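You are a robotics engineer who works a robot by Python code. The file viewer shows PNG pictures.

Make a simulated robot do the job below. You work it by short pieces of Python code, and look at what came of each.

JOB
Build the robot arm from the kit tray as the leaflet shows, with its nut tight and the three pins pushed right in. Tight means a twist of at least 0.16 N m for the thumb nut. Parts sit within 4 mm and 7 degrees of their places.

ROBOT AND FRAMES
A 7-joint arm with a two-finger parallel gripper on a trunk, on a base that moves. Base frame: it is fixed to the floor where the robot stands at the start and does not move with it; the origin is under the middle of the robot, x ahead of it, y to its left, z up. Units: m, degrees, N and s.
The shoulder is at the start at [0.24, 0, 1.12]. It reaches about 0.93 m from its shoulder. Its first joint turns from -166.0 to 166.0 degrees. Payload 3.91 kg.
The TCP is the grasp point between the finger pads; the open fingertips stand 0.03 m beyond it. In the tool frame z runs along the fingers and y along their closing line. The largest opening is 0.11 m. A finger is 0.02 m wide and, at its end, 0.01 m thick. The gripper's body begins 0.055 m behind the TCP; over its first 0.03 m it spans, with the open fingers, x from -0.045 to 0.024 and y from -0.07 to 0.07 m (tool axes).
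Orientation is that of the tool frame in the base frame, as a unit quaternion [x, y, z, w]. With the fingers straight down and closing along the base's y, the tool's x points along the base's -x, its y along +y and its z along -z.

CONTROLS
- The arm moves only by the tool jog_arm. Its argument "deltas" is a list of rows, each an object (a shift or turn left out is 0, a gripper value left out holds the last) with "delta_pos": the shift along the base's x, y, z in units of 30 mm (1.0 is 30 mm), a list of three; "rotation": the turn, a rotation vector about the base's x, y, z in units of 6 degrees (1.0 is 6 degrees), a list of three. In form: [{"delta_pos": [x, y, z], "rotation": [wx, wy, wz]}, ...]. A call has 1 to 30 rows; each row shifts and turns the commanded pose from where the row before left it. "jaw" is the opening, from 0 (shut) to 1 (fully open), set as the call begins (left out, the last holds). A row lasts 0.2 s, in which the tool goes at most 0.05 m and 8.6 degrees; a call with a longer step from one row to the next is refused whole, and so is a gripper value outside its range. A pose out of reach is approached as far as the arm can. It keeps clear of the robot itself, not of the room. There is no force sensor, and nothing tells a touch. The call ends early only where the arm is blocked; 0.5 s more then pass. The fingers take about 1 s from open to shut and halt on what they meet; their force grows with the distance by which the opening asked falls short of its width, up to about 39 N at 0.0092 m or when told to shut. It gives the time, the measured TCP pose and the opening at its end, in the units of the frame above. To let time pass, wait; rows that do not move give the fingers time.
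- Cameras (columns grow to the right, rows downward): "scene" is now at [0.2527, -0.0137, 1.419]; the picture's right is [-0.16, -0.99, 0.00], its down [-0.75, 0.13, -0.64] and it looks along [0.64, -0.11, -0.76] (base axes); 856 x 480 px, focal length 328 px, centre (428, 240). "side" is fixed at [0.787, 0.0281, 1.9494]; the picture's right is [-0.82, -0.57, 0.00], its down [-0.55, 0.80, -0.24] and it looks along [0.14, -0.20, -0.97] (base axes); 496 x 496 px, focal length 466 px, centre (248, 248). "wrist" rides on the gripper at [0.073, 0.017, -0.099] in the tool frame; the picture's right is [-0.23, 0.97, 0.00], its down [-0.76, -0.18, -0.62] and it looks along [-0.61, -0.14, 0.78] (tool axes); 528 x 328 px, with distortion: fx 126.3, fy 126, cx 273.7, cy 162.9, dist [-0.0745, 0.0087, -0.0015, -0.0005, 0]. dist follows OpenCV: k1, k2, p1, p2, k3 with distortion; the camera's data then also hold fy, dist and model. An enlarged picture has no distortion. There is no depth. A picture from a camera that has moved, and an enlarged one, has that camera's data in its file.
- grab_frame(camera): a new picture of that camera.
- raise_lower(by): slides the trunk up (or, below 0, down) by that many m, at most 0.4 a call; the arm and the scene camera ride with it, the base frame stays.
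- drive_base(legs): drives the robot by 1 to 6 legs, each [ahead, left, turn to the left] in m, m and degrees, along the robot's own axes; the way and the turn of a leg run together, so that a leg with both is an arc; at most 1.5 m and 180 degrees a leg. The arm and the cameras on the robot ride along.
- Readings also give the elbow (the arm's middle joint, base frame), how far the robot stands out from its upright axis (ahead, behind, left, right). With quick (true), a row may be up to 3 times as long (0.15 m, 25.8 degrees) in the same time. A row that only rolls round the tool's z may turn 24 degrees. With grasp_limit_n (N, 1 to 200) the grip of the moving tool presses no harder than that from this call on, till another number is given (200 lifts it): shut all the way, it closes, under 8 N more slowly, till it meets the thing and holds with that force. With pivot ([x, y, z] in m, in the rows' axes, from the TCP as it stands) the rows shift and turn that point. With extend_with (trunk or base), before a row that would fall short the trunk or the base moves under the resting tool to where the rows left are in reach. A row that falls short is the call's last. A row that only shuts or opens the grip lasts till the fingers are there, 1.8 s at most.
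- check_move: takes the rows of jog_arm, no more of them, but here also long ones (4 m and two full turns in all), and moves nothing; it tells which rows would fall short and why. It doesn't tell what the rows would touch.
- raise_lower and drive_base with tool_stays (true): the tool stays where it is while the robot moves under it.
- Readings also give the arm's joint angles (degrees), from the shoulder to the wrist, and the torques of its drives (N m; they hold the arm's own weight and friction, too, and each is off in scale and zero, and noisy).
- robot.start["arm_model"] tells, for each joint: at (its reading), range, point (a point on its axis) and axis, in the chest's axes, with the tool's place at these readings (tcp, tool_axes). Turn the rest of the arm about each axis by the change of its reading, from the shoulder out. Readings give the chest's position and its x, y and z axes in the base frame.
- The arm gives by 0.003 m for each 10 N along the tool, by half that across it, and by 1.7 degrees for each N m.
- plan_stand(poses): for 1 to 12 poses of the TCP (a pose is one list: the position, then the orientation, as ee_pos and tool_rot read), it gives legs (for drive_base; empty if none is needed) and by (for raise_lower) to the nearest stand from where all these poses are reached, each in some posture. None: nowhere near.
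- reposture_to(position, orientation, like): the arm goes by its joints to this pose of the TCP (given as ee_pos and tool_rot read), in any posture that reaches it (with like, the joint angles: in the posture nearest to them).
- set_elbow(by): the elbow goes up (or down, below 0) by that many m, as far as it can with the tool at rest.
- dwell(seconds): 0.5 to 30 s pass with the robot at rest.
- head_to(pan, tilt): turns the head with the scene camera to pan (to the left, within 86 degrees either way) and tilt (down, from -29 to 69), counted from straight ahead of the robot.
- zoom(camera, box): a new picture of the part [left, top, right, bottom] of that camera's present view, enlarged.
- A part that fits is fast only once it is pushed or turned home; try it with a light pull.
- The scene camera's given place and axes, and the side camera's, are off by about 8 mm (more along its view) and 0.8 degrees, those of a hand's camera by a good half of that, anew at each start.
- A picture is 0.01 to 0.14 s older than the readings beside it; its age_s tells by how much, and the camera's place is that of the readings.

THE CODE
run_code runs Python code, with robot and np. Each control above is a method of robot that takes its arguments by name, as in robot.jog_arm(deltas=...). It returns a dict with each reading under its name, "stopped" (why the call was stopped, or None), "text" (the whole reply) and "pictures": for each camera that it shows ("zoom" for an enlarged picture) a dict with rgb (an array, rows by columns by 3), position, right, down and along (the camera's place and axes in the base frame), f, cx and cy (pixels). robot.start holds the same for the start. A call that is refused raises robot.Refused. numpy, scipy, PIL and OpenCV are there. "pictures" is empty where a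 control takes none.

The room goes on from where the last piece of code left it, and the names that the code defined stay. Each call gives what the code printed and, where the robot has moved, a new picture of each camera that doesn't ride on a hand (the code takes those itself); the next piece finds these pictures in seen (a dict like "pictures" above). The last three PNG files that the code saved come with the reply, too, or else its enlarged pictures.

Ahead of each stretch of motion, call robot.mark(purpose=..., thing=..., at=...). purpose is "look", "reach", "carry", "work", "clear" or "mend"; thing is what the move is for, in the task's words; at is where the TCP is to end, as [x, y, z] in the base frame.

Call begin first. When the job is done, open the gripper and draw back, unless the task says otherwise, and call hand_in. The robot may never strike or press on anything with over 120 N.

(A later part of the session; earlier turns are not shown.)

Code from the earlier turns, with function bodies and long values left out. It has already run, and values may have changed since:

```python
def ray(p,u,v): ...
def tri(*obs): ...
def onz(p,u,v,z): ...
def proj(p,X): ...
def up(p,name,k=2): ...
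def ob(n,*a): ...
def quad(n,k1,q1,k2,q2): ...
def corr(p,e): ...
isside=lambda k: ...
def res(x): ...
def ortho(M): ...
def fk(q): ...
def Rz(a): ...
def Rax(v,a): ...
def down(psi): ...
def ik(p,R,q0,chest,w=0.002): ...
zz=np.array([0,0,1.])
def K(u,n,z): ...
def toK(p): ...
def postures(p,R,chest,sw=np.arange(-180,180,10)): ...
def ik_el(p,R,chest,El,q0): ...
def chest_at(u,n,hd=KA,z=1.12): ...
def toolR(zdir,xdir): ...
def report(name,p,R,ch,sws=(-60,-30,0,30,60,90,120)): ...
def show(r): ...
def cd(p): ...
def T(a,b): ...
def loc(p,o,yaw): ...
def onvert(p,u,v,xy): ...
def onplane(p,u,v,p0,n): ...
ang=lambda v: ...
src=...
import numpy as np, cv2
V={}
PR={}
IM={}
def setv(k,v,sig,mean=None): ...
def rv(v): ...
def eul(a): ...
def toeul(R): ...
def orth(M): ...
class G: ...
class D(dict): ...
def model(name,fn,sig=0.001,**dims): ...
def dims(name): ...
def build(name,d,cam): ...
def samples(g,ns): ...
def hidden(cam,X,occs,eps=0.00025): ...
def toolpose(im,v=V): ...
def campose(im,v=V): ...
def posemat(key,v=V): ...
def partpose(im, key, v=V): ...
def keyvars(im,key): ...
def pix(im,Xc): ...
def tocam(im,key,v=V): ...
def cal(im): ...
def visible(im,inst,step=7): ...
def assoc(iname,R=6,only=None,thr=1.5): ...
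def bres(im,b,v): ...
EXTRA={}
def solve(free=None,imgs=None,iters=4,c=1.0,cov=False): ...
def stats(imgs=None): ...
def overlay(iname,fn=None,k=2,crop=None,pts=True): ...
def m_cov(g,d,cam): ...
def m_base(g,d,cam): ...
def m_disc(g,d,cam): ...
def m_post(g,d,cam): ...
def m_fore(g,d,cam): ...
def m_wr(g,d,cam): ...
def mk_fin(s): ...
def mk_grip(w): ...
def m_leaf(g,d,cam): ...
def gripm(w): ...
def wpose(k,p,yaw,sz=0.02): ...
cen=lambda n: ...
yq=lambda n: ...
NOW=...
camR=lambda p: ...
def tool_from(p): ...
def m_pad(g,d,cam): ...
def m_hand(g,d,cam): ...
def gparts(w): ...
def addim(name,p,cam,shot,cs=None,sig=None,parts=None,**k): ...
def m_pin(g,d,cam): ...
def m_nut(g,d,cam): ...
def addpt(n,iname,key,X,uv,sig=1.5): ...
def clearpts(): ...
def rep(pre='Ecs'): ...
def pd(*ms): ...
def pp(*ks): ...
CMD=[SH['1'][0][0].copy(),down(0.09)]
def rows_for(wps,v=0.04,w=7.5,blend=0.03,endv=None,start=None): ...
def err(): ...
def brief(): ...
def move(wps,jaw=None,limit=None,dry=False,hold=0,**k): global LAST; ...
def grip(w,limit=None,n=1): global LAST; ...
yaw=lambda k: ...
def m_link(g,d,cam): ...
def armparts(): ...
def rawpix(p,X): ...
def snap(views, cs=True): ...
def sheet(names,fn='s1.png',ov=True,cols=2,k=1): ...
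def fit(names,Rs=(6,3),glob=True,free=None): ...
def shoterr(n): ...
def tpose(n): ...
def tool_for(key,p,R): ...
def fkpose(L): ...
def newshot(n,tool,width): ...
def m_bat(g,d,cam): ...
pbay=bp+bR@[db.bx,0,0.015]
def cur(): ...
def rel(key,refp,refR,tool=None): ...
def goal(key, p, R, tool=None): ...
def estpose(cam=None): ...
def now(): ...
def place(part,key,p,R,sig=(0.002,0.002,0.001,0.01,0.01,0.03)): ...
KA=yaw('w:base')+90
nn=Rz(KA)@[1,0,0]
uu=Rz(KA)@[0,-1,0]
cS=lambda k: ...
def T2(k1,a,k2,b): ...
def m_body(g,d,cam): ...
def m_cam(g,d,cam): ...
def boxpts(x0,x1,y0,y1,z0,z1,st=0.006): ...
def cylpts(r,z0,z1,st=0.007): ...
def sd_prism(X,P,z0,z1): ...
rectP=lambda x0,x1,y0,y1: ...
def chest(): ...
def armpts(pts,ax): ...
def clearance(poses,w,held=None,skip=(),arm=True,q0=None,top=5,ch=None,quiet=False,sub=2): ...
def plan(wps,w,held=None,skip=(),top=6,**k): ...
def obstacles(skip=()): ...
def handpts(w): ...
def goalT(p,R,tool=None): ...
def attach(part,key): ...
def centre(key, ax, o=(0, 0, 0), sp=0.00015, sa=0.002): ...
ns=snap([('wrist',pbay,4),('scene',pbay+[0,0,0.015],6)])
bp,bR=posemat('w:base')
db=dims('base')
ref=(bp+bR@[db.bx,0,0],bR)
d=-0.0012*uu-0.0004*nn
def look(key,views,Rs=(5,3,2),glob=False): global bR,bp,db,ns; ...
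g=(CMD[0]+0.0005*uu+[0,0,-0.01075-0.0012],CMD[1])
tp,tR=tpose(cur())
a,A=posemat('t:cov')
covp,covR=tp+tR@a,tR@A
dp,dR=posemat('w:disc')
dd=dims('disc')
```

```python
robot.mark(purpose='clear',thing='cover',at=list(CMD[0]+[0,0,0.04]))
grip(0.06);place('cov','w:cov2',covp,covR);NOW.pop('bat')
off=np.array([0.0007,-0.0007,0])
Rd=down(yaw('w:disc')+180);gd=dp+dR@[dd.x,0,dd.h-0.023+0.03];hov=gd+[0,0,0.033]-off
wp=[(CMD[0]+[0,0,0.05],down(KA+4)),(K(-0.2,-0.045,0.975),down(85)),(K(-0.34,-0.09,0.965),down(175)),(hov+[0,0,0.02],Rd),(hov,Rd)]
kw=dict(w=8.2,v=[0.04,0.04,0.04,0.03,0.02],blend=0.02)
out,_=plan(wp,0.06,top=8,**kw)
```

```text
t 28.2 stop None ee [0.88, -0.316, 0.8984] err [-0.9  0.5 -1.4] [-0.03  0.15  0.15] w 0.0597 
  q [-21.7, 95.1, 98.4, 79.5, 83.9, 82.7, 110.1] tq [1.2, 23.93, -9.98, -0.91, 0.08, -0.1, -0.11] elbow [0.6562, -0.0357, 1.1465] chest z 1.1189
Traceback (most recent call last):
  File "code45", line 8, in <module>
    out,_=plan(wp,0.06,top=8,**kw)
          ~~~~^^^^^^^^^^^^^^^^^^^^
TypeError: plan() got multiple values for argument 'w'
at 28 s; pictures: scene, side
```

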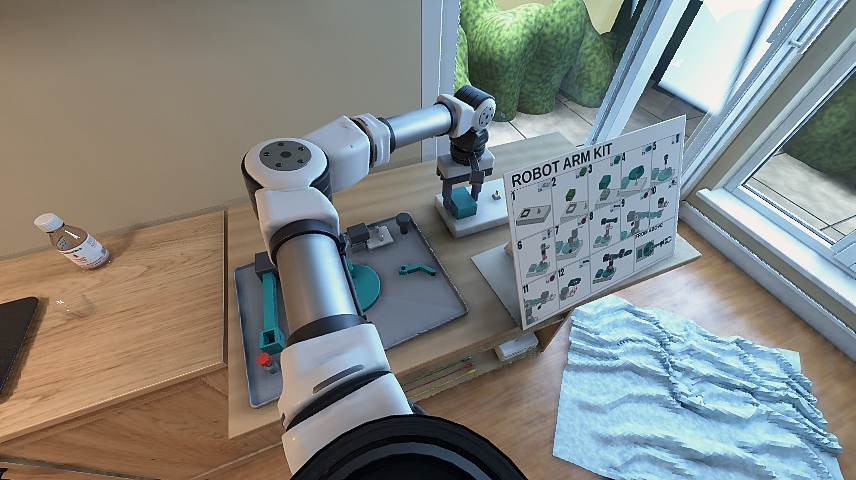

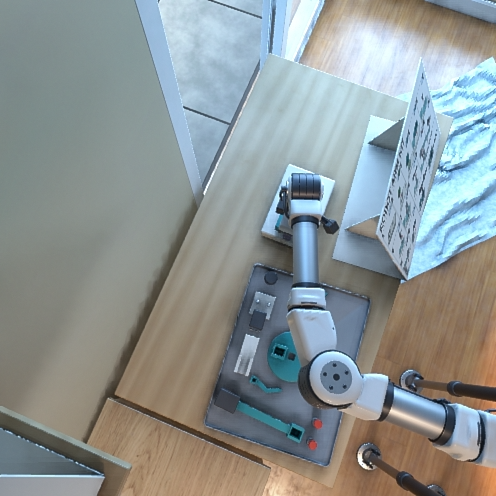

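```python
def plan(wps,op,held=None,skip=(),top=6,**k):
    poses=[tuple(CMD)]+move(wps,dry=True,**k);return clearance(poses,op,held,skip,top=top)
out,_=plan(wp,0.06,top=8,**kw)
bad=[(k,v) for k,v in out if v[0]<0.012 and k not in[('finger','cov'),('finger','disc')]]
assert not bad,bad
robot.mark(purpose='reach',thing='disc',at=list(hov))
move(wp,**kw)
ns=snap([('wrist',gd-[0,0,0.02],4),('wrist',V['w:post'][:3]+[0,0,0.03],2.5),('scene',dp+[0,0,0.02],6),('scene',pbay+bR@[0.03,0,0],6),('side',pbay+bR@[0.03,0,0],6)])
cv=fit(ns,(6,3));shoterr(cur());pp('w:disc','w:base','w:cov2');rep('E');sheet(ns[:4])
```

```text
26 rows
every row is in reach
clear: finger-cov 5.4 @1 | finger-base 9.4 @0 | finger-disc 17.0 @26 | rail-post 27.9 @24.5 | camera-leaflet 37.2 @7 | finger-post 38.4 @21.5 | finger-wr 45.0 @25.5 | flange-post 45.1 @26 | joint margin 7 q [-66. 115. 108. 117.  74.  64. -59.]
Traceback (most recent call last):
  File "code46", line 6, in <module>
    assert not bad,bad
           ^^^^^^^
AssertionError: [(('finger', 'base'), (np.float64(0.009437360711974754), 0))]
at 28 s; pictures: scene, side
```

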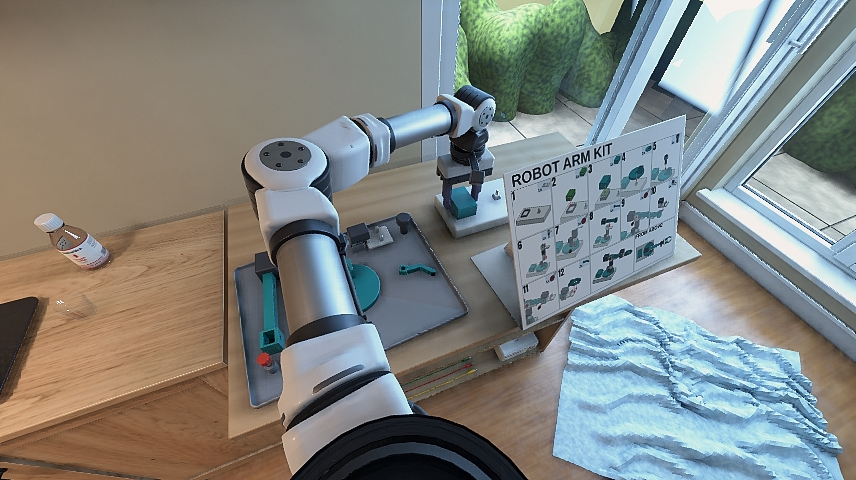

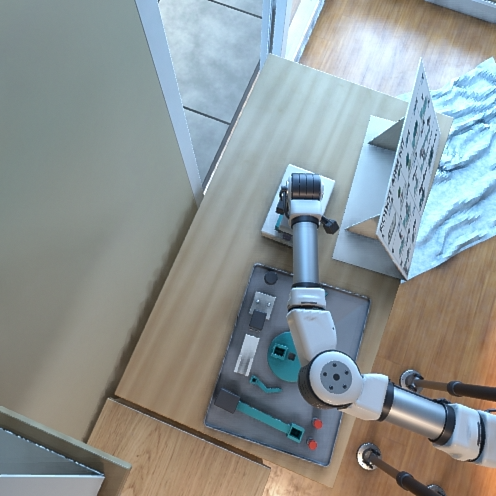

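```python
robot.mark(purpose='reach',thing='disc',at=list(hov))
move(wp,**kw)
ns=snap([('wrist',gd-[0,0,0.02],4),('wrist',V['w:post'][:3]+[0,0,0.03],2.5),('scene',dp+[0,0,0.02],6),('scene',pbay+bR@[0.03,0,0],6),('side',pbay+bR@[0.03,0,0],6)])
cv=fit(ns,(6,3));shoterr(cur());pp('w:disc','w:base','w:cov2');rep('E');sheet(ns[:4])
```

```text
t 33.8 stop None ee [0.7373, -0.0455, 0.9051] err [ 0.4  0.4 -1. ] [-0.11 -0.02 -0.07] w 0.0597 
  q [-68.3, 105.7, 101.7, 116.5, 80.6, 72.8, -60.7] tq [1.33, 17.05, -9.39, -2.12, 0.04, -0.14, -0.08] elbow [0.4667, 0.175, 1.2091] chest z 1.1186
13wr0 | disc 220 0.49 | post 15 1.28 | fA 37 0.58 | padP 59 0.88 | padM 51 1.34
13wr1 | disc 121 0.55 | post 40 0.43 | fore 19 0.43 | wr 20 1.96 | fA 20 0.14 | padP 25 0.51 | padM 13 0.84
13sc2 | disc 305 0.42 | post 6 0.43 | fore 19 0.21 | wr 29 0.32 | fA 129 0.29 | fB 88 0.21 | padP 40 0.64 | padM 49 0.71
13sc3 | cov 156 0.33 | base 136 0.23 | nut 53 0.60
13si4 | cov 135 0.60 | base 176 0.47
shot 13 tool-cmd [ 0.96 -0.44 -1.22] [-0.07 -0.03 -0.1 ] camread-cmd [ 1.11  0.17 -1.2 ] [-0.07  0.04 -0.08] ee-cmd [ 0.43  0.39 -1.02]
w:disc [ 0.7058 -0.0554  0.8246] [ 0.   -0.   15.73]
w:base [ 0.9043 -0.4126  0.853 ] [ -0.    -0.   -77.17]
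w:cov2 [ 0.8825 -0.3172  0.8529] [ -0.29   0.3  -77.12]
E:scene [-6.61  0.13 18.82] [ 0.142  0.254 -0.939]
E:side [  2.72  -1.17 -14.68] [ 0.567  0.354 -0.232]
E:wrist [ 7.5  -0.74 -4.51] [-0.112  0.542 -0.194]
at 34 s; pictures: scene, side, s1.png
```

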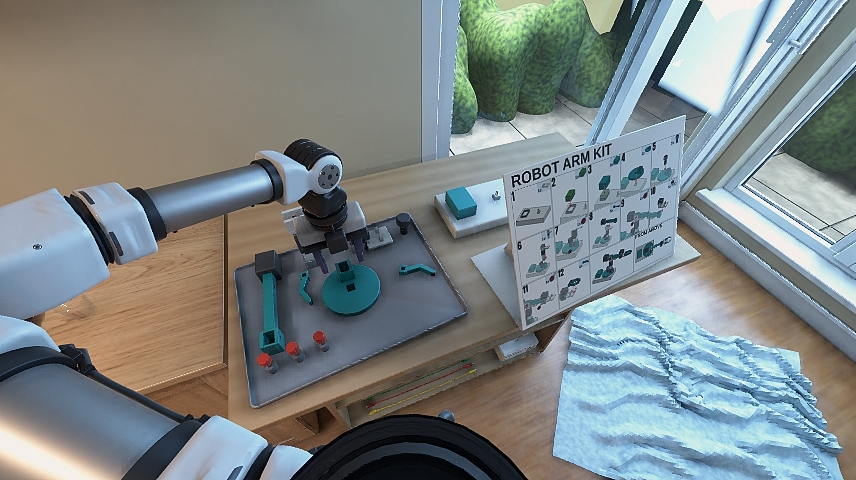

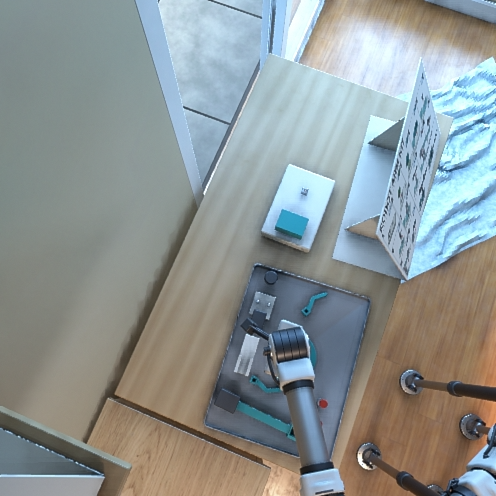

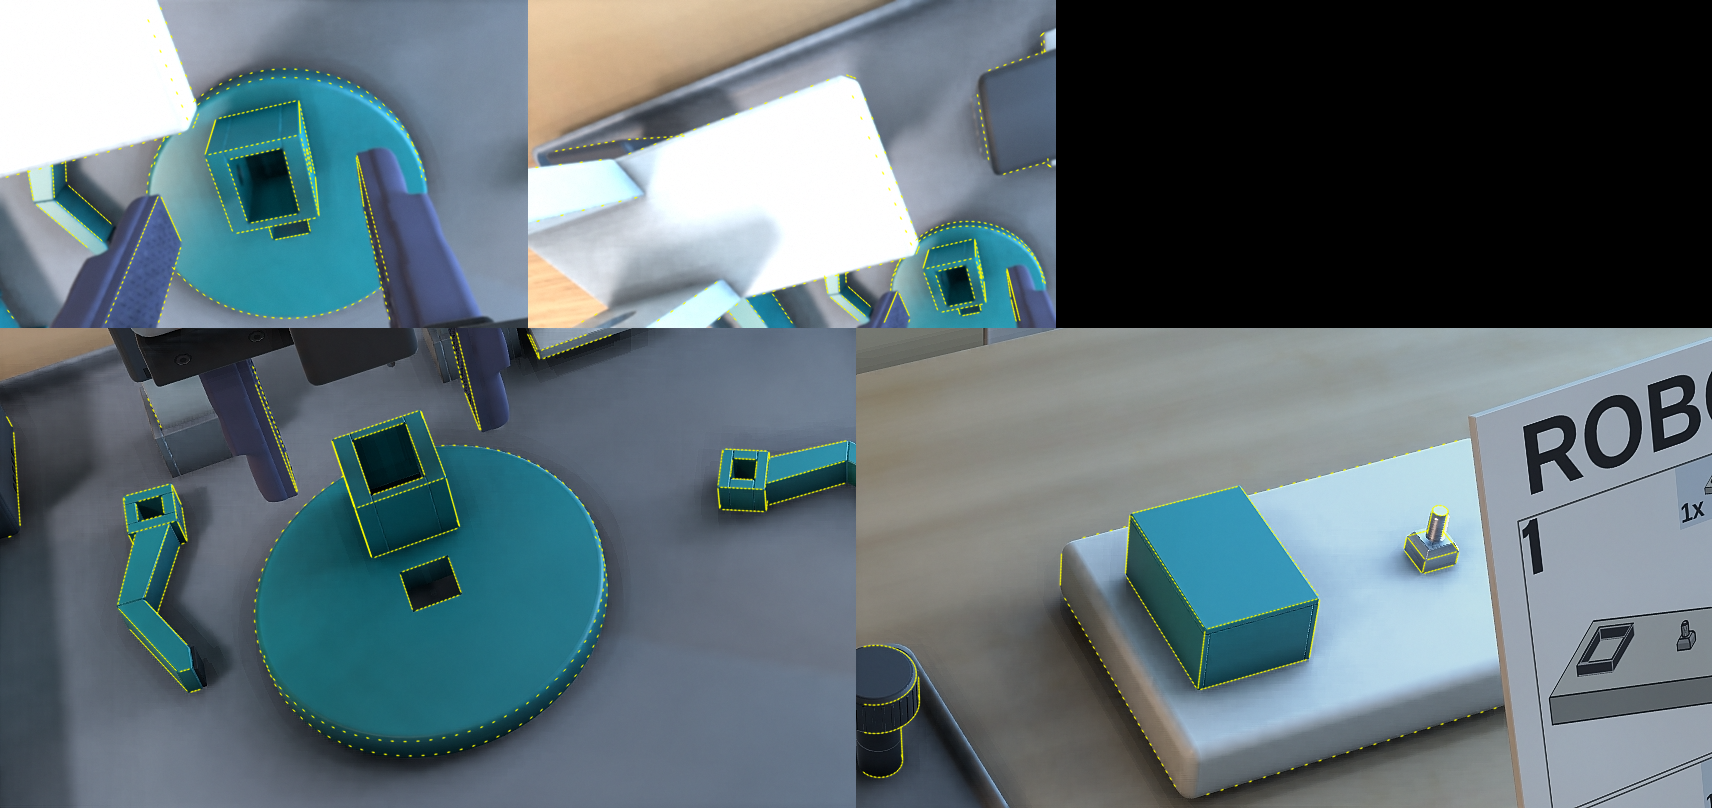

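```python
src2=src[src.index('def assoc('):src.index('def bres(')].replace("ok=(sc.max(1)>0)&(a1>thr)","ok=(sc.max(1)>0)&(a1>thr)\n        if im['cam']=='wrist': ok&=(prof.min(2)<238).all(1)")
exec(src2)
for k in IM:
    if IM[k]['cam']=='wrist': assoc(k,3)
solve(iters=2);rep('E');pp('w:base','w:disc');shoterr(cur())
dp,dR=posemat('w:disc');dd=dims('disc');Rd=down(yaw('w:disc')+180);gd=dp+dR@[dd.x,0,dd.h-0.023+0.03]
g=goalT(gd,Rd);plan([g],0.06,v=0.02,blend=0.02)
robot.mark(purpose='reach',thing='disc',at=list(g[0]))
move([g],v=0.02,blend=0.02,jaw=0.046);grip(0,limit=200)
attach('disc','t:disc');centre('t:disc',(0,1,0),(dd.x,0,0.03))
bp,bR=posemat('w:base');ref=(bp,bR)
tg=tool_for('t:disc',bp+[0,0,0.0254+0.006],bR);print(ang(-tg[1][:,0]));tg=(tg[0]-off,down(KA+90))
wp=[(CMD[0]+[-0.004,0,0.075],down(190)),(K(-0.2,-0.05,0.965),down(140)),(tg[0]+[0,0,0.022]-0.03*uu,tg[1]),(tg[0]+[0,0,0.01],tg[1]),tg]
kw=dict(v=[0.03,0.04,0.04,0.025,0.008],blend=0.02)
out,_=plan(wp,0.031,held='disc',top=10,**kw)
```

```text
E:scene [-6.66  0.16 18.89] [ 0.142  0.258 -0.938]
E:side [  2.68  -1.14 -14.57] [ 0.567  0.357 -0.232]
E:wrist [ 7.47 -0.71 -4.45] [-0.093  0.553 -0.192]
w:base [ 0.9043 -0.4126  0.8529] [ -0.    -0.   -77.17]
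w:disc [ 0.7058 -0.0554  0.8246] [ 0.   -0.   15.77]
shot 13 tool-cmd [ 0.96 -0.47 -1.1 ] [-0.1  -0.07 -0.1 ] camread-cmd [ 1.11  0.17 -1.2 ] [-0.07  0.04 -0.08] ee-cmd [ 0.43  0.39 -1.02]
3 rows
every row is in reach
clear: finger-disc 7.9 @3 | camera-post 15.5 @3 | finger-tray 19.6 @3 | finger-table 24.7 @3 | flange-post 27.7 @3 | rail-post 28.6 @0 | joint margin 18 q [-67. 104. 105. 116.  84.  71. -62.]
t 34.8 stop None ee [0.7371, -0.046, 0.8737] err [ 0.5 -0.1 -0.6] [-0.22  0.03 -0.12] w 0.046 
  q [-67.2, 103.4, 105.3, 116.0, 84.0, 70.7, -61.5] tq [1.63, 17.21, -9.5, -1.18, 0.14, -0.17, -0.12] elbow [0.4756, 0.172, 1.1938] chest z 1.1187
t 35.4 stop None ee [0.7371, -0.0464, 0.8737] err [ 0.5 -0.5 -0.6] [-0.22  0.03 -0.12] w 0.0307 
  q [-67.2, 103.4, 105.3, 116.0, 84.0, 70.6, -61.6] tq [0.78, 17.46, -9.68, -1.64, -0.08, 0.03, -0.04] elbow [0.4739, 0.1724, 1.1944] chest z 1.1186
t:disc [-0.0331 -0.0004  0.049 ] [-179.8785    0.0716   -0.0551]
102.77590327464726
19 rows
every row is in reach
clear: held-tray 1.5 @0 | held-table 6.6 @0 | held-cov 14.5 @16.5 | camera-post 15.5 @0 | finger-tray 19.6 @0 | held-fA 20.1 @1 | held-base 22.7 @19 | finger-table 24.7 @0 | flange-post 27.7 @0 | rail-post 28.1 @2 | joint margin 16 q [ 1. 96. 98. 53. 80. 87. 24.]
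at 35 s; pictures: scene, side
```

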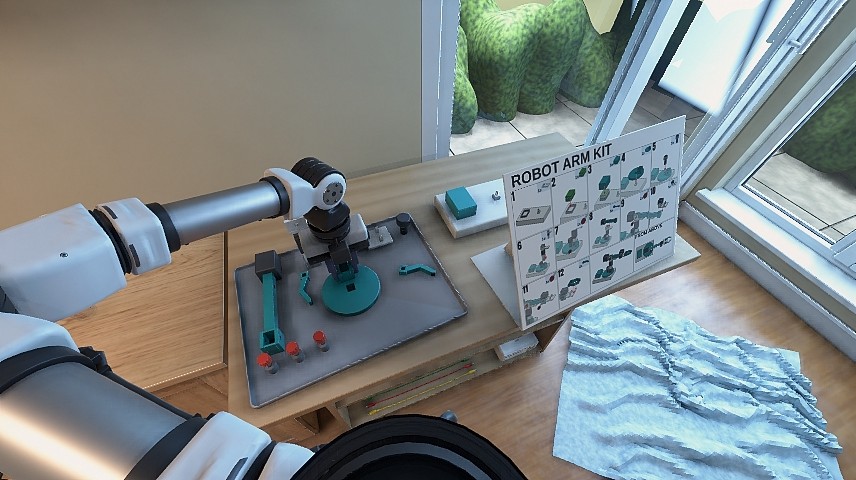

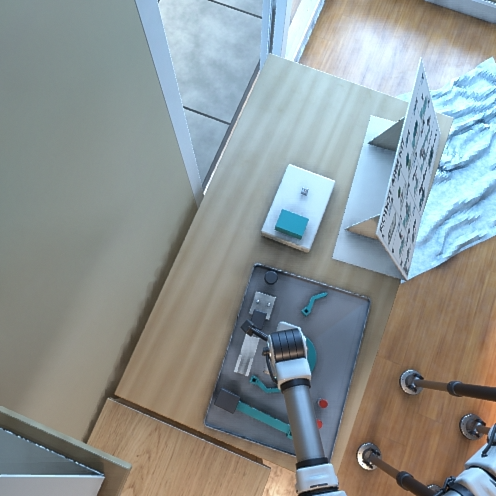

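```python
look('t:disc',[('wrist',gd-[0,0,0.02],4),('scene',dp+[0,0,0.02],6)],Rs=(6,3))
tg=tool_for('t:disc',bp+[0,0,0.017],bR);tg=(tg[0]-[0.001,-0.0005,-0.0005],down(KA+90))
wp=[(CMD[0]+[-0.004,0,0.075],down(190)),(K(-0.2,-0.05,0.968),down(140)),(tg[0]+[0,0,0.04]-0.03*uu,tg[1]),(tg[0]+[0,0,0.02],tg[1]),tg]
kw=dict(v=[0.03,0.04,0.04,0.025,0.007],blend=0.02)
out,_=plan(wp,0.031,held='disc',top=6,**kw)
robot.mark(purpose='carry',thing='disc',at=list(tg[0]))
move(wp,**kw)
look('t:disc',[('wrist',bp+[0,0,0.03]+0.03*uu,4),('wrist',bp+[0,0,0.03]-0.04*uu,3),('scene',bp+[0,0,0.02]-0.02*uu,6),('side',bp+[0,0,0.02],6)],Rs=(8,5,3,2),glob=True);rel('t:disc',bp,bR);sheet(ns)
```

```text
14wr0 | disc 196 0.83 | post 4 0.15 | fore 4 0.75 | padP 26 1.13 | padM 33 1.39
14sc1 | disc 258 0.47 | fore 19 0.18 | wr 24 0.25 | fA 130 0.31 | fB 88 0.24 | padP 28 1.40 | padM 28 1.22
shot 14 tool-cmd [ 1.76 -0.29 -0.47] [-0.23  0.04 -0.14] camread-cmd [ 1.7   0.23 -0.71] [-0.23  0.08 -0.14] ee-cmd [ 0.51 -0.46 -0.58]
t:disc [-0.0338 -0.0002  0.0491] [-179.98   -0.09   -0.04]
20 rows
every row is in reach
clear: held-tray 1.4 @0 | held-table 6.5 @0 | held-cov 12.7 @16.5 | held-base 14.5 @20 | camera-post 15.5 @0 | finger-tray 19.6 @0 | joint margin 16 q [ 1. 95. 99. 53. 81. 86. 24.]
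t 39.7 stop None ee [0.9106, -0.4441, 0.9199] err [0.1 0.9 0.3] [-0.29 -0.36 -0.09] w 0.0307 
  q [0.8, 94.9, 98.8, 53.3, 80.9, 85.6, 24.0] tq [0.54, 27.63, -9.09, -1.56, -0.06, -0.19, -0.07] elbow [0.6664, -0.1753, 1.1441] chest z 1.1184
15wr0 | disc 192 0.58 | base 15 0.46 | padP 24 0.42 | padM 33 0.27
15wr1 | disc 129 0.60 | base 17 0.40 | padP 25 0.68 | padM 27 0.15
15sc2 | cov 114 0.41 | disc 107 0.63 | base 19 0.23 | padP 4 0.45 | padM 17 0.25
15si3 | cov 89 0.37 | disc 121 0.54 | base 31 0.55
shot 15 tool-cmd [0.59 0.48 0.83] [-0.21 -0.23 -0.14] camread-cmd [0.8  0.62 0.38] [-0.2  -0.24 -0.14] ee-cmd [0.06 0.93 0.29]
t:disc [-0.0333 -0.0001  0.0494] [-180.01    0.58   -0.03]
rel mm [-0.37 -0.1  18.03] deg [ 0.17 -0.84 -0.09]
at 40 s; pictures: scene, side, s1.png
```

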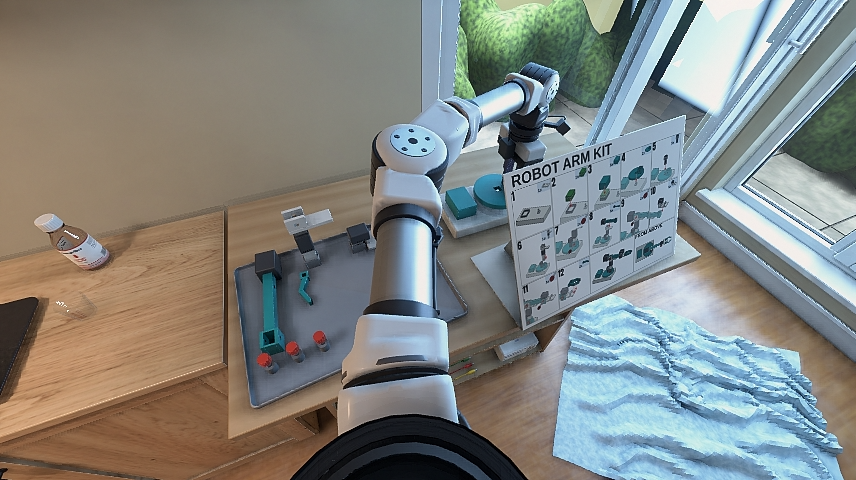

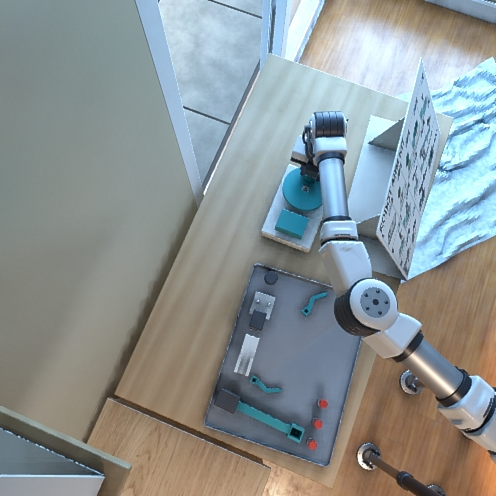

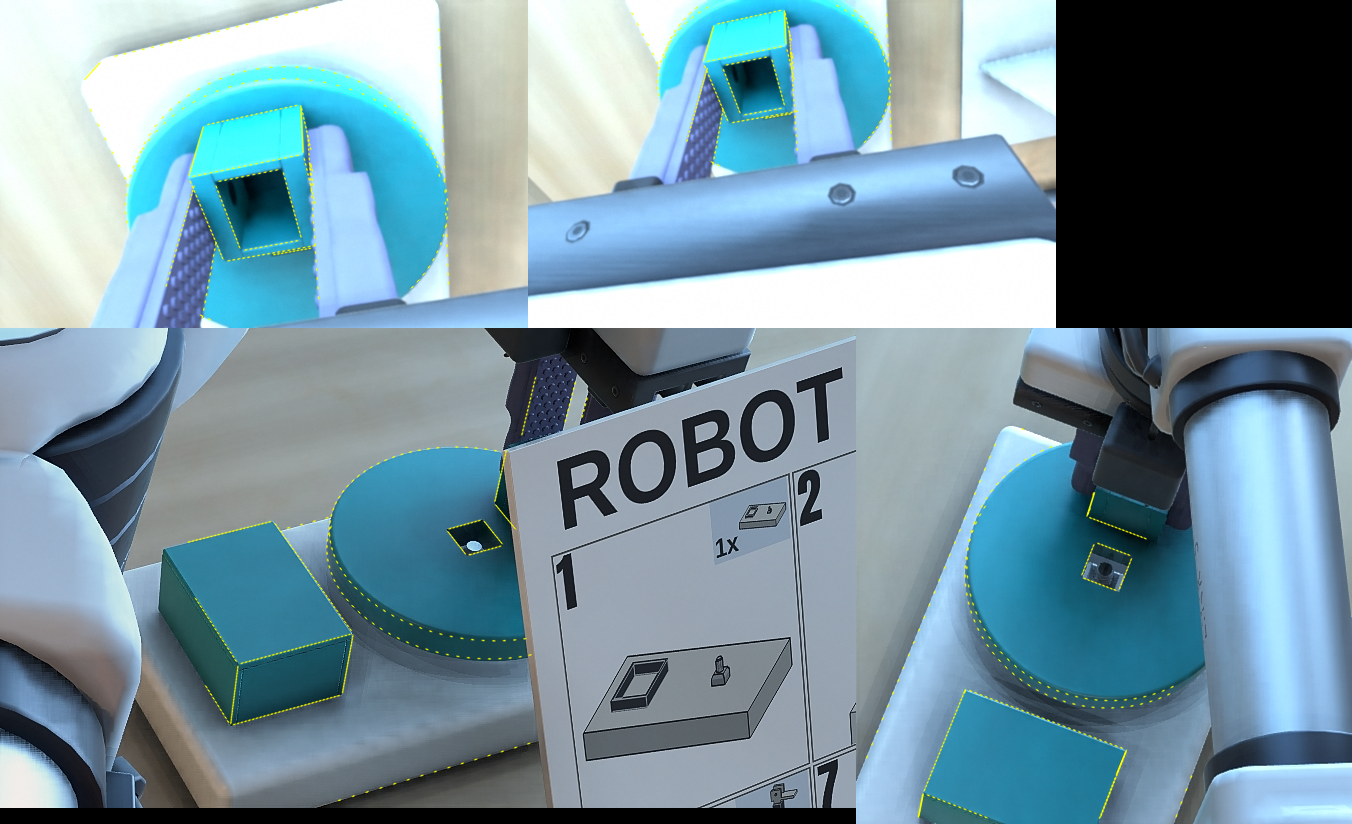

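```python
def rekey(part,names=(),sig=(0.001,0.0003,0.001,0.02,0.02,0.02),cen=None):
    m,old=NOW[part];key='t:%s.%d'%(part,len([k for k in V if k.startswith('t:'+part)]))
    setv(key,V[old].copy(),sig);NOW[part]=(m,key)
    for n in names: IM[n]['parts'][part]=(m,key)
    if cen: centre(key,*cen)
    return key
kd=rekey('disc',ns,cen=((0,1,0),(dd.x,0,0.03)))
fit(ns,(4,3,2));pp('t:disc',kd);shoterr(cur());bp,bR=posemat('w:base');rel(kd,bp,bR)
```

```text
15wr0 | disc 183 0.65 | base 15 0.40 | padP 24 0.42 | padM 33 0.31
15wr1 | disc 130 0.71 | base 16 0.34 | padP 26 0.67 | padM 27 0.16
15sc2 | cov 115 0.44 | disc 108 0.47 | base 19 0.33 | padP 4 0.02 | padM 17 0.61
15si3 | cov 89 0.37 | disc 120 0.38 | base 31 0.55
t:disc [-0.0339 -0.0002  0.049 ] [-179.98   -0.06   -0.03]
t:disc.1 [-0.0328 -0.0001  0.0496] [-180.04    1.28    0.01]
shot 15 tool-cmd [0.59 0.67 0.95] [-0.18 -0.24 -0.15] camread-cmd [0.8  0.62 0.38] [-0.2  -0.24 -0.14] ee-cmd [0.06 0.93 0.29]
rel mm [-0.13 -0.08 17.84] deg [ 0.16 -1.51 -0.15]
at 40 s; pictures: none, as the robot has not moved
```

```python
g1=goal(kd,bp+[0,0,0.012],bR);g2=goal(kd,bp+[0,0,-0.001],bR)
robot.mark(purpose='carry',thing='disc',at=list(g2[0]))
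move([g1,g2],v=[0.003,0.003],blend=0.005)
kd=rekey('disc',cen=((0,1,0),(dd.x,0,0.03)))
look(kd,[('wrist',bp+[0,0,0.02]+0.03*uu,4),('scene',bp+[0,0,0.02]-0.02*uu,6),('side',bp+[0,0,0.02],6)],Rs=(8,5,3,2));rel(kd,bp,bR);sheet(ns[1:],ov=False)
```

```text
t 41.5 stop None ee [0.9123, -0.4474, 0.9007] err [ 1.2 -1.   0.8] [-0.   -0.16 -0.24] w 0.0307 
  q [2.9, 93.4, 100.0, 50.2, 81.5, 85.8, 24.9] tq [0.72, 25.49, -7.12, -0.79, 0.06, -0.3, -0.07] elbow [0.6648, -0.1906, 1.1357] chest z 1.1185
16wr0 | disc 191 0.61 | base 34 0.50 | padP 24 0.43 | padM 33 0.39
16sc1 | cov 60 0.30 | disc 105 0.36 | base 40 0.49 | padM 6 0.74
16si2 | cov 89 0.46 | disc 111 0.67 | base 51 0.51 | padM 3 0.47
shot 16 tool-cmd [ 1.27 -0.33  2.3 ] [-0.06 -0.12 -0.24] camread-cmd [ 1.24 -0.8   1.55] [-0.08 -0.13 -0.24] ee-cmd [ 1.15 -1.04  0.8 ]
t:disc.2 [-0.033  -0.      0.0492] [-180.03    0.72    0.01]
rel mm [0.81 0.37 0.91] deg [-0.08  0.71 -0.09]
at 42 s; pictures: scene, side, s1.png
```

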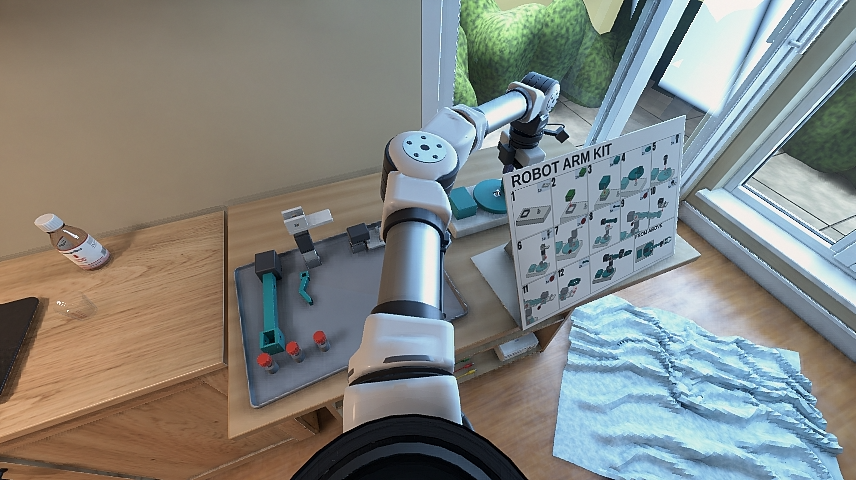

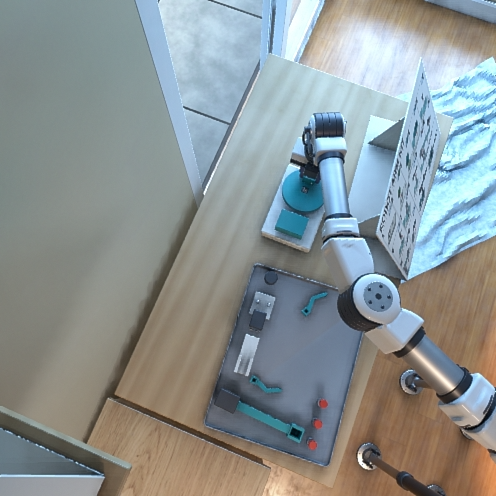

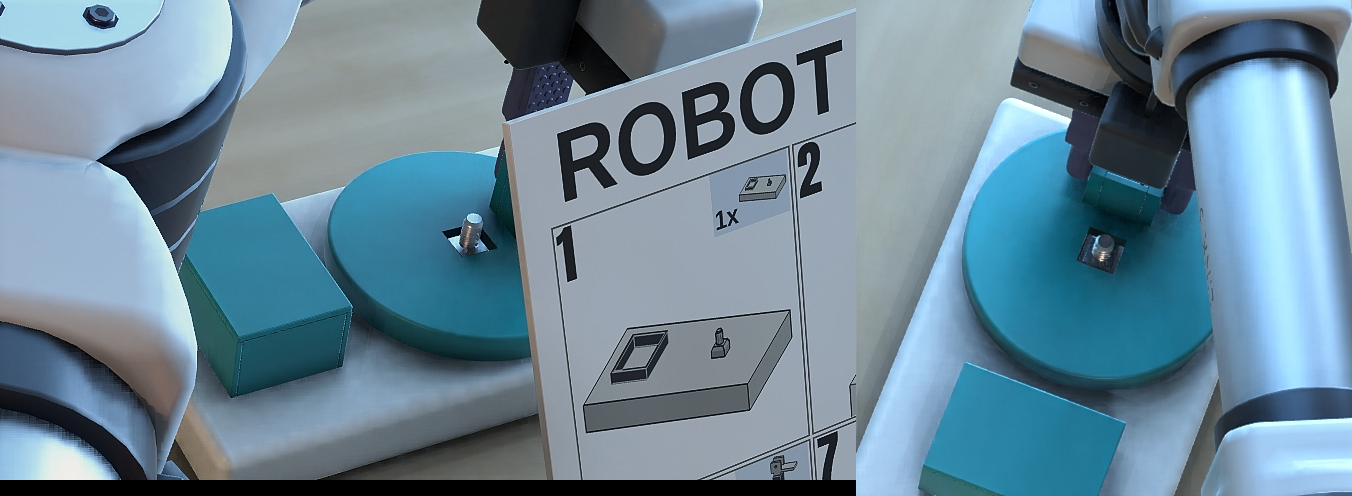

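```python
robot.mark(purpose='clear',thing='disc',at=list(CMD[0]+[0,0,0.04]))
grip(0.048);place('disc','w:disc2',bp+0.0003*uu,bR,sig=(0.001,0.001,0.001,0.005,0.005,0.02))
pn=V['w:nut'][:3].copy();dn=dims('nut');gn=pn+[0,0,dn.h-0.0135+0.03];Rn=down(200);hov=gn+[0,0,0.025]-off
wp=[(CMD[0]+[0,0,0.05],down(KA+92)),(K(-0.1,0,0.965),down(150)),(hov+[0,0,0.025],Rn),(hov,Rn)]
kw=dict(v=[0.035,0.04,0.04,0.02],blend=0.02)
def safe(out,ok=(),m=0.012):
    bad=[(k,round(v[0],4),v[1]) for k,v in out if v[0]<m and k not in ok and v[1]>0.6]
    assert not bad,bad
out,_=plan(wp,0.048,**kw);safe(out,[('finger','disc'),('finger','nut')])
robot.mark(purpose='reach',thing='thumb nut',at=list(hov))
move(wp,**kw)
ns=snap([('wrist',gn-[0,0,0.03],5),('wrist',pbay,3),('scene',pn+[0,0,0.04],6),('scene',bp+[0,0,0.02]-0.02*uu,6),('side',bp+[0,0,0.02],6)])
cv=fit(ns,(6,3));shoterr(cur());pp('w:nut','w:base','w:disc2','w:cov2');pd('nut','base');sheet(ns[:4])
```

```text
t 42.3 stop None ee [0.9121, -0.447, 0.8995] err [ 1.  -0.6 -0.4] [-0.   -0.16 -0.24] w 0.0475 
  q [2.9, 93.3, 100.1, 50.3, 81.6, 85.7, 24.9] tq [0.91, 27.8, -7.85, -1.69, -0.05, -0.01, -0.09] elbow [0.6665, -0.1892, 1.1325] chest z 1.1184
17 rows
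every row is in reach
clear: finger-disc 4.9 @0 | forearm-leaflet 12.3 @0 | finger-nut 15.2 @17 | finger-base 18.9 @0 | finger-wr 38.6 @17 | finger-cov 38.7 @11.5 | joint margin 19 q [-41. 104. 103.  94.  77.  76. -70.]
t 46.1 stop None ee [0.8495, -0.1766, 0.9125] err [ 0.7  0.1 -2.8] [-0.07 -0.25 -0.3 ] w 0.0475 
  q [-41.3, 103.4, 102.9, 94.2, 77.4, 76.4, -69.6] tq [0.16, 20.89, -10.1, -1.81, 0.07, -0.2, -0.02] elbow [0.5935, 0.0704, 1.1947] chest z 1.1184
17wr0 | wr 114 0.43 | nut 83 0.36 | padP 26 0.63 | padM 44 1.37
17wr1 | cov 85 0.33 | disc 42 0.87 | base 54 0.30 | padP 10 2.48
17sc2 | cov 135 0.29 | disc 14 0.63 | base 51 0.32 | wr 220 0.27 | nut 89 0.31 | padP 37 0.46 | padM 26 0.23
17sc3 | cov 156 0.31 | disc 110 0.52 | base 80 0.31
17si4 | cov 51 0.34 | disc 276 0.42 | base 83 0.44
shot 17 tool-cmd [ 0.98  0.29 -1.05] [-0.04 -0.18 -0.29] camread-cmd [ 1.29  0.14 -1.43] [-0.02 -0.2  -0.25] ee-cmd [ 0.7   0.07 -2.79]
w:nut [ 0.8496 -0.1774  0.8245] [ 0.   -0.    0.39]
w:base [ 0.9043 -0.4127  0.8528] [ -0.    -0.   -77.17]
w:disc2 [ 0.9048 -0.4131  0.8528] [ -0.06   0.1  -76.97]
w:cov2 [ 0.8825 -0.3172  0.8527] [ -0.37   0.69 -77.21]
nut r=16.34 z0=33.70 h=49.17 r2=8.81
base bx=-97.94 a=20.84 b=31.98 h=11.89 t=2.02 s=7.79 sh=7.44 r=2.99 top=25.24 x0=-139.60 x1=59.94 w=64.79 th=29.70
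at 46 s; pictures: scene, side, s1.png
```

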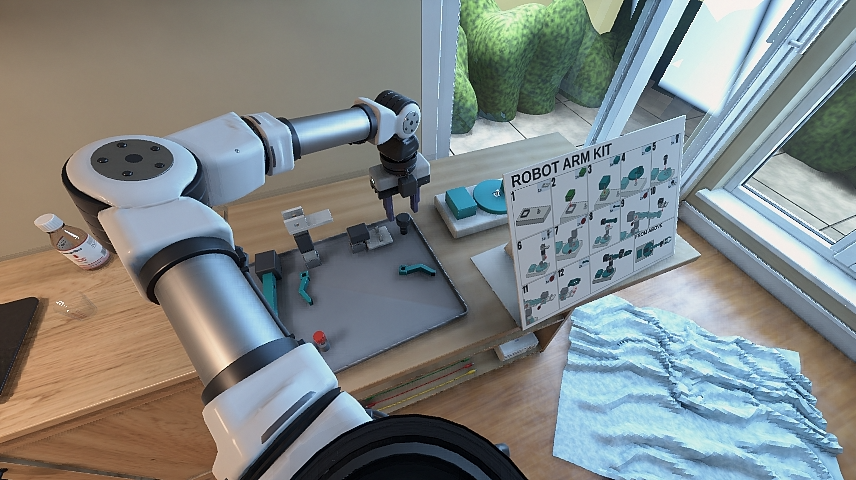

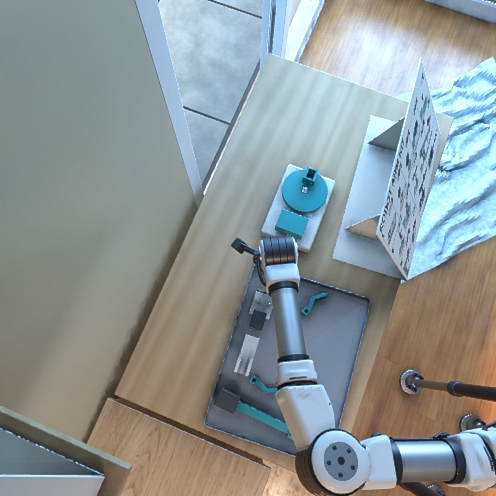

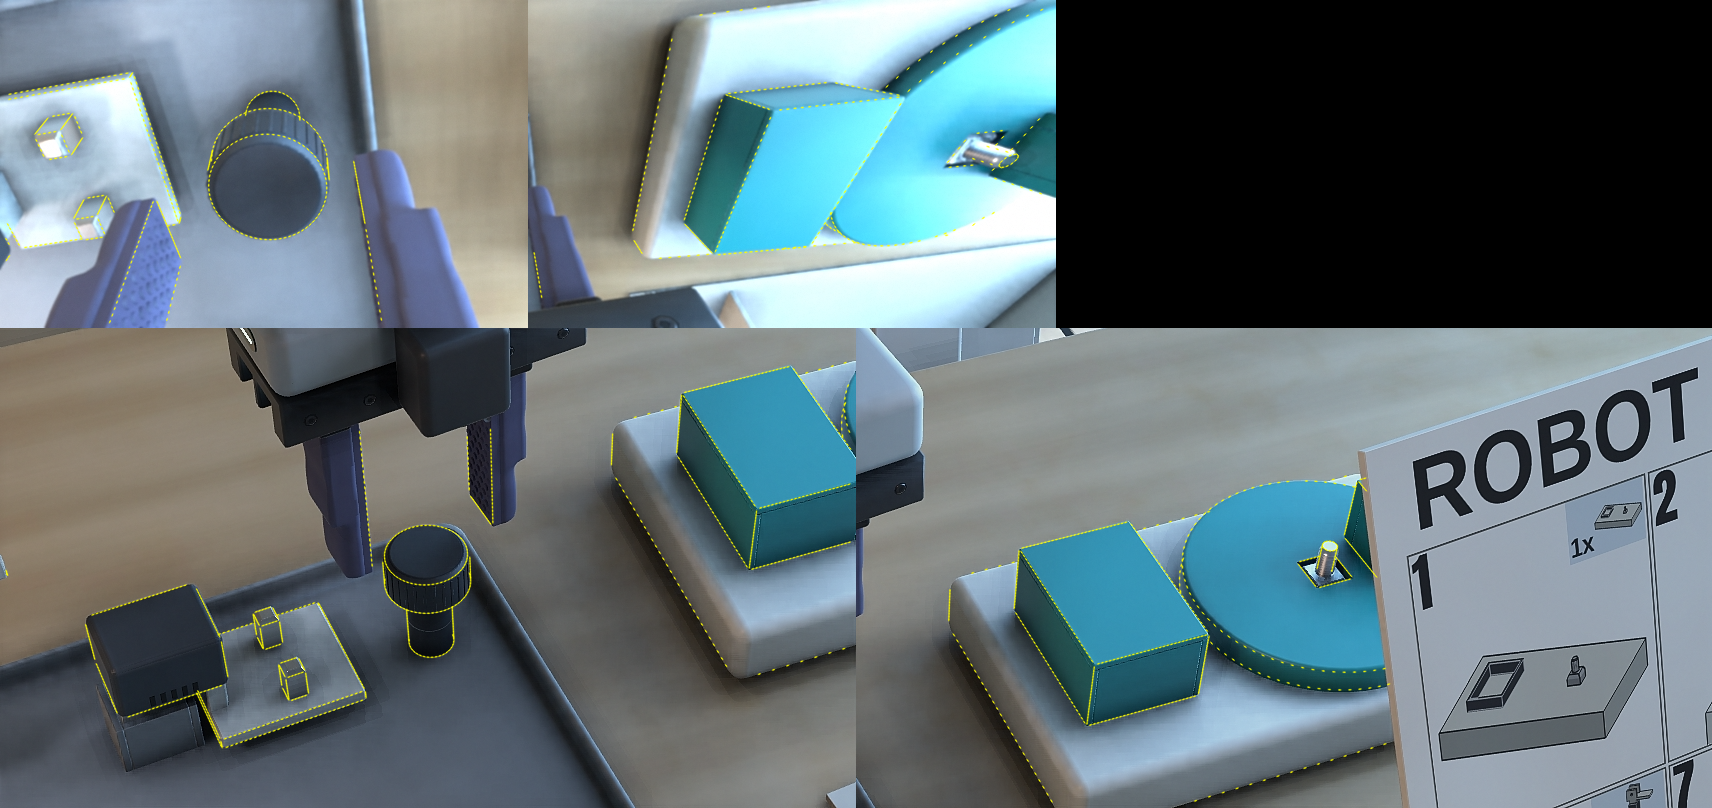

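```python
pn=V['w:nut'][:3].copy();dn=dims('nut');gn=pn+[0,0,dn.h-0.014+0.03]
g=goalT(gn,Rn);out,_=plan([g],0.048,v=0.015,blend=0.02)
robot.mark(purpose='reach',thing='thumb nut',at=list(g[0]))
move([g],v=0.015,blend=0.02);grip(0,limit=16)
attach('nut','t:nut');V['t:nut'][5]=0;PR['t:nut']=(V['t:nut'].copy(),np.array([0.002,0.002,0.002,0.02,0.02,1e-4]))
def centre_round(key,zc):
    def f(v):
        p,R=posemat(key,v);return np.r_[(p+R@[0,0,zc])[1]/0.00015,R[1,2]/0.003]
    EXTRA['c'+key]=([key],f)
centre_round('t:nut',0.042)
look('t:nut',[('wrist',gn-[0,0,0.04],5),('scene',pn+[0,0,0.04],6)],Rs=(6,3))
Rn2=down(288);tg=(bp+[0,0,0.0253+0.005]-Rn2@V['t:nut'][:3]-[0.0008,0,0],Rn2)
wp=[(CMD[0]+[0,0,0.075],down(208)),(K(-0.1,0,0.978),down(250)),(tg[0]+[0,0,0.018],Rn2),tg]
kw=dict(v=[0.035,0.04,0.04,0.012],blend=0.02)
out,_=plan(wp,0.033,held='nut',top=8,**kw);sheet(ns)
```

```text
3 rows
every row is in reach
clear: finger-nut 7.4 @1.5 | finger-wr 21.4 @3 | finger-tray 22.6 @3 | finger-table 41.1 @3 | finger-base 69.4 @3 | rail-nut 74.0 @3 | joint margin 20 q [-41. 102. 105.  94.  79.  75. -70.]
t 47.1 stop None ee [0.8486, -0.1789, 0.89] err [ 0.  -1.2 -0.7] [0.03 0.06 0.11] w 0.0475 
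  q [-40.5, 101.5, 104.8, 93.6, 78.9, 74.9, -70.3] tq [0.53, 20.85, -10.14, -1.57, 0.04, -0.2, -0.06] elbow [0.5997, 0.066, 1.1806] chest z 1.1184
t 48.5 stop None ee [0.8486, -0.1789, 0.8899] err [ 0.  -1.2 -0.8] [0.03 0.06 0.11] w 0.0308 
  q [-40.5, 101.5, 104.8, 93.6, 78.9, 74.9, -70.3] tq [0.68, 20.73, -10.32, -1.89, -0.03, -0.13, 0.01] elbow [0.5997, 0.066, 1.1806] chest z 1.1184
t:nut [ 0.0005 -0.0007  0.0663] [-179.9841    0.2449   19.9041]
18wr0 | wr 106 0.56 | nut 83 0.58 | padP 24 0.81 | padM 42 1.87
18sc1 | cov 135 0.33 | disc 14 0.60 | base 51 0.29 | wr 218 0.32 | nut 72 0.18 | padP 28 0.27 | padM 26 0.38
shot 18 tool-cmd [ 1.49  0.11 -0.93] [ 0.01  0.08 -0.01] camread-cmd [ 1.52 -0.38 -0.93] [-0.    0.09  0.02] ee-cmd [ 0.02 -1.21 -0.79]
t:nut [-0.0002 -0.0001  0.0653] [-180.     -0.13   -0.  ]
16 rows
every row is in reach
clear: held-tray 0.8 @0 | held-table 5.9 @0 | held-base 7.1 @16 | held-disc 9.8 @16 | finger-tray 22.7 @0 | finger-wr 23.2 @0 | held-cov 23.4 @10.5 | finger-disc 25.1 @16 | joint margin 12 q [  -3.  105.  111.   61.   66.   80. -160.]
at 49 s; pictures: scene, side, s1.png
```

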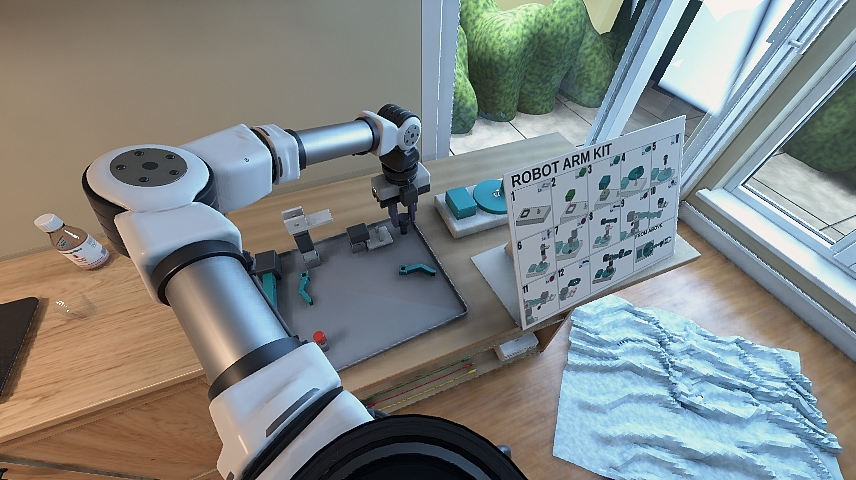

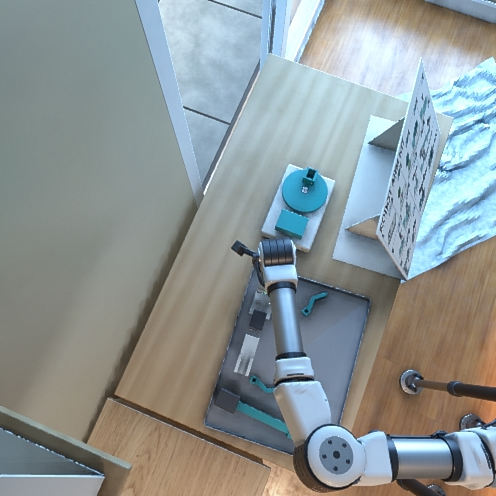

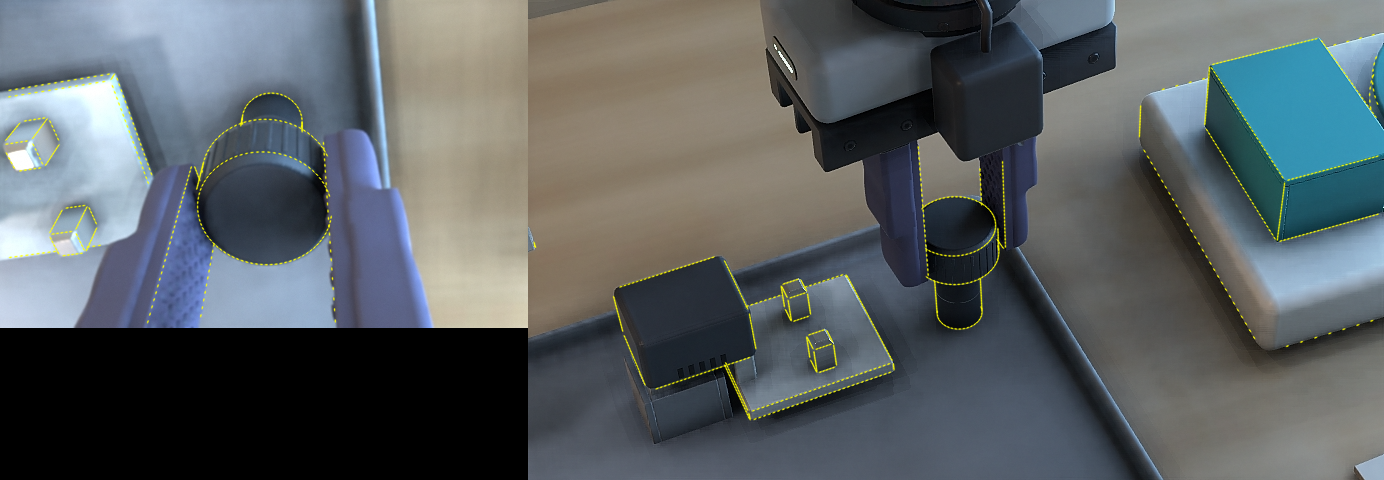

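```python
robot.mark(purpose='carry',thing='thumb nut',at=list(tg[0]))
move(wp,**kw)
def rekey_round(part,zc,sig=(0.0008,0.0003,0.0008,0.01,0.01,1e-4)):
    k=rekey(part,sig=sig);centre_round(k,zc);return k
kn=rekey_round('nut',0.042)
look(kn,[('wrist',bp+[0,0,0.035],6),('wrist',bp+[0,0,0.035]-0.03*uu,3),('scene',bp+[0,0,0.03]-0.02*uu,6),('side',bp+[0,0,0.02],6)],Rs=(8,5,3,2),glob=True)
def relr(key,refp,axis=zz,tool=None,pt=(0,0,0)):
    tp,tR=tool or tpose(cur());a,A=posemat(key);R=tR@A;p=tp+tR@a+R@np.array(pt,float)
    print('rel u,n,z mm',(bR.T@(p-refp)*1000).round(2),'axis off deg',np.degrees(bR.T@(R[:,2]-axis)).round(2));return p,R
relr(kn,bp);sheet(ns)
```

```text
t 52.0 stop None ee [0.9044, -0.4144, 0.9455] err [ 0.8 -1.9 -2.8] [ 0.05 -0.32 -0.34] w 0.0308 
  q [-3.4, 104.5, 110.1, 60.7, 67.5, 80.3, -160.4] tq [0.33, 26.13, -8.59, -2.67, -0.01, -0.24, -0.05] elbow [0.6637, -0.1488, 1.1995] chest z 1.119
19wr0 | disc 52 0.82 | base 20 1.23 | nut 91 0.67 | padP 13 0.39 | padM 26 0.58
19wr1 | cov 25 0.51 | disc 75 0.60 | base 21 0.53 | nut 45 0.93 | padP 19 0.38 | padM 19 0.16
19sc2 | cov 153 0.34 | disc 88 0.51 | base 46 0.25 | nut 60 0.68 | padP 35 0.33 | padM 22 0.03
19si3 | cov 89 0.35 | disc 55 0.98 | base 25 0.50
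shot 19 tool-cmd [ 1.25 -0.75 -1.43] [ 0.11 -0.27 -0.33] camread-cmd [ 1.44 -0.51 -2.07] [ 0.13 -0.27 -0.34] ee-cmd [ 0.78 -1.91 -2.85]
t:nut.1 [-0.0003 -0.      0.0651] [-179.99   -0.14   -0.  ]
rel u,n,z mm [ 0.85  0.68 29.14] axis off deg [-0.09 -0.29 -0.  ]
at 52 s; pictures: scene, side, s1.png
```

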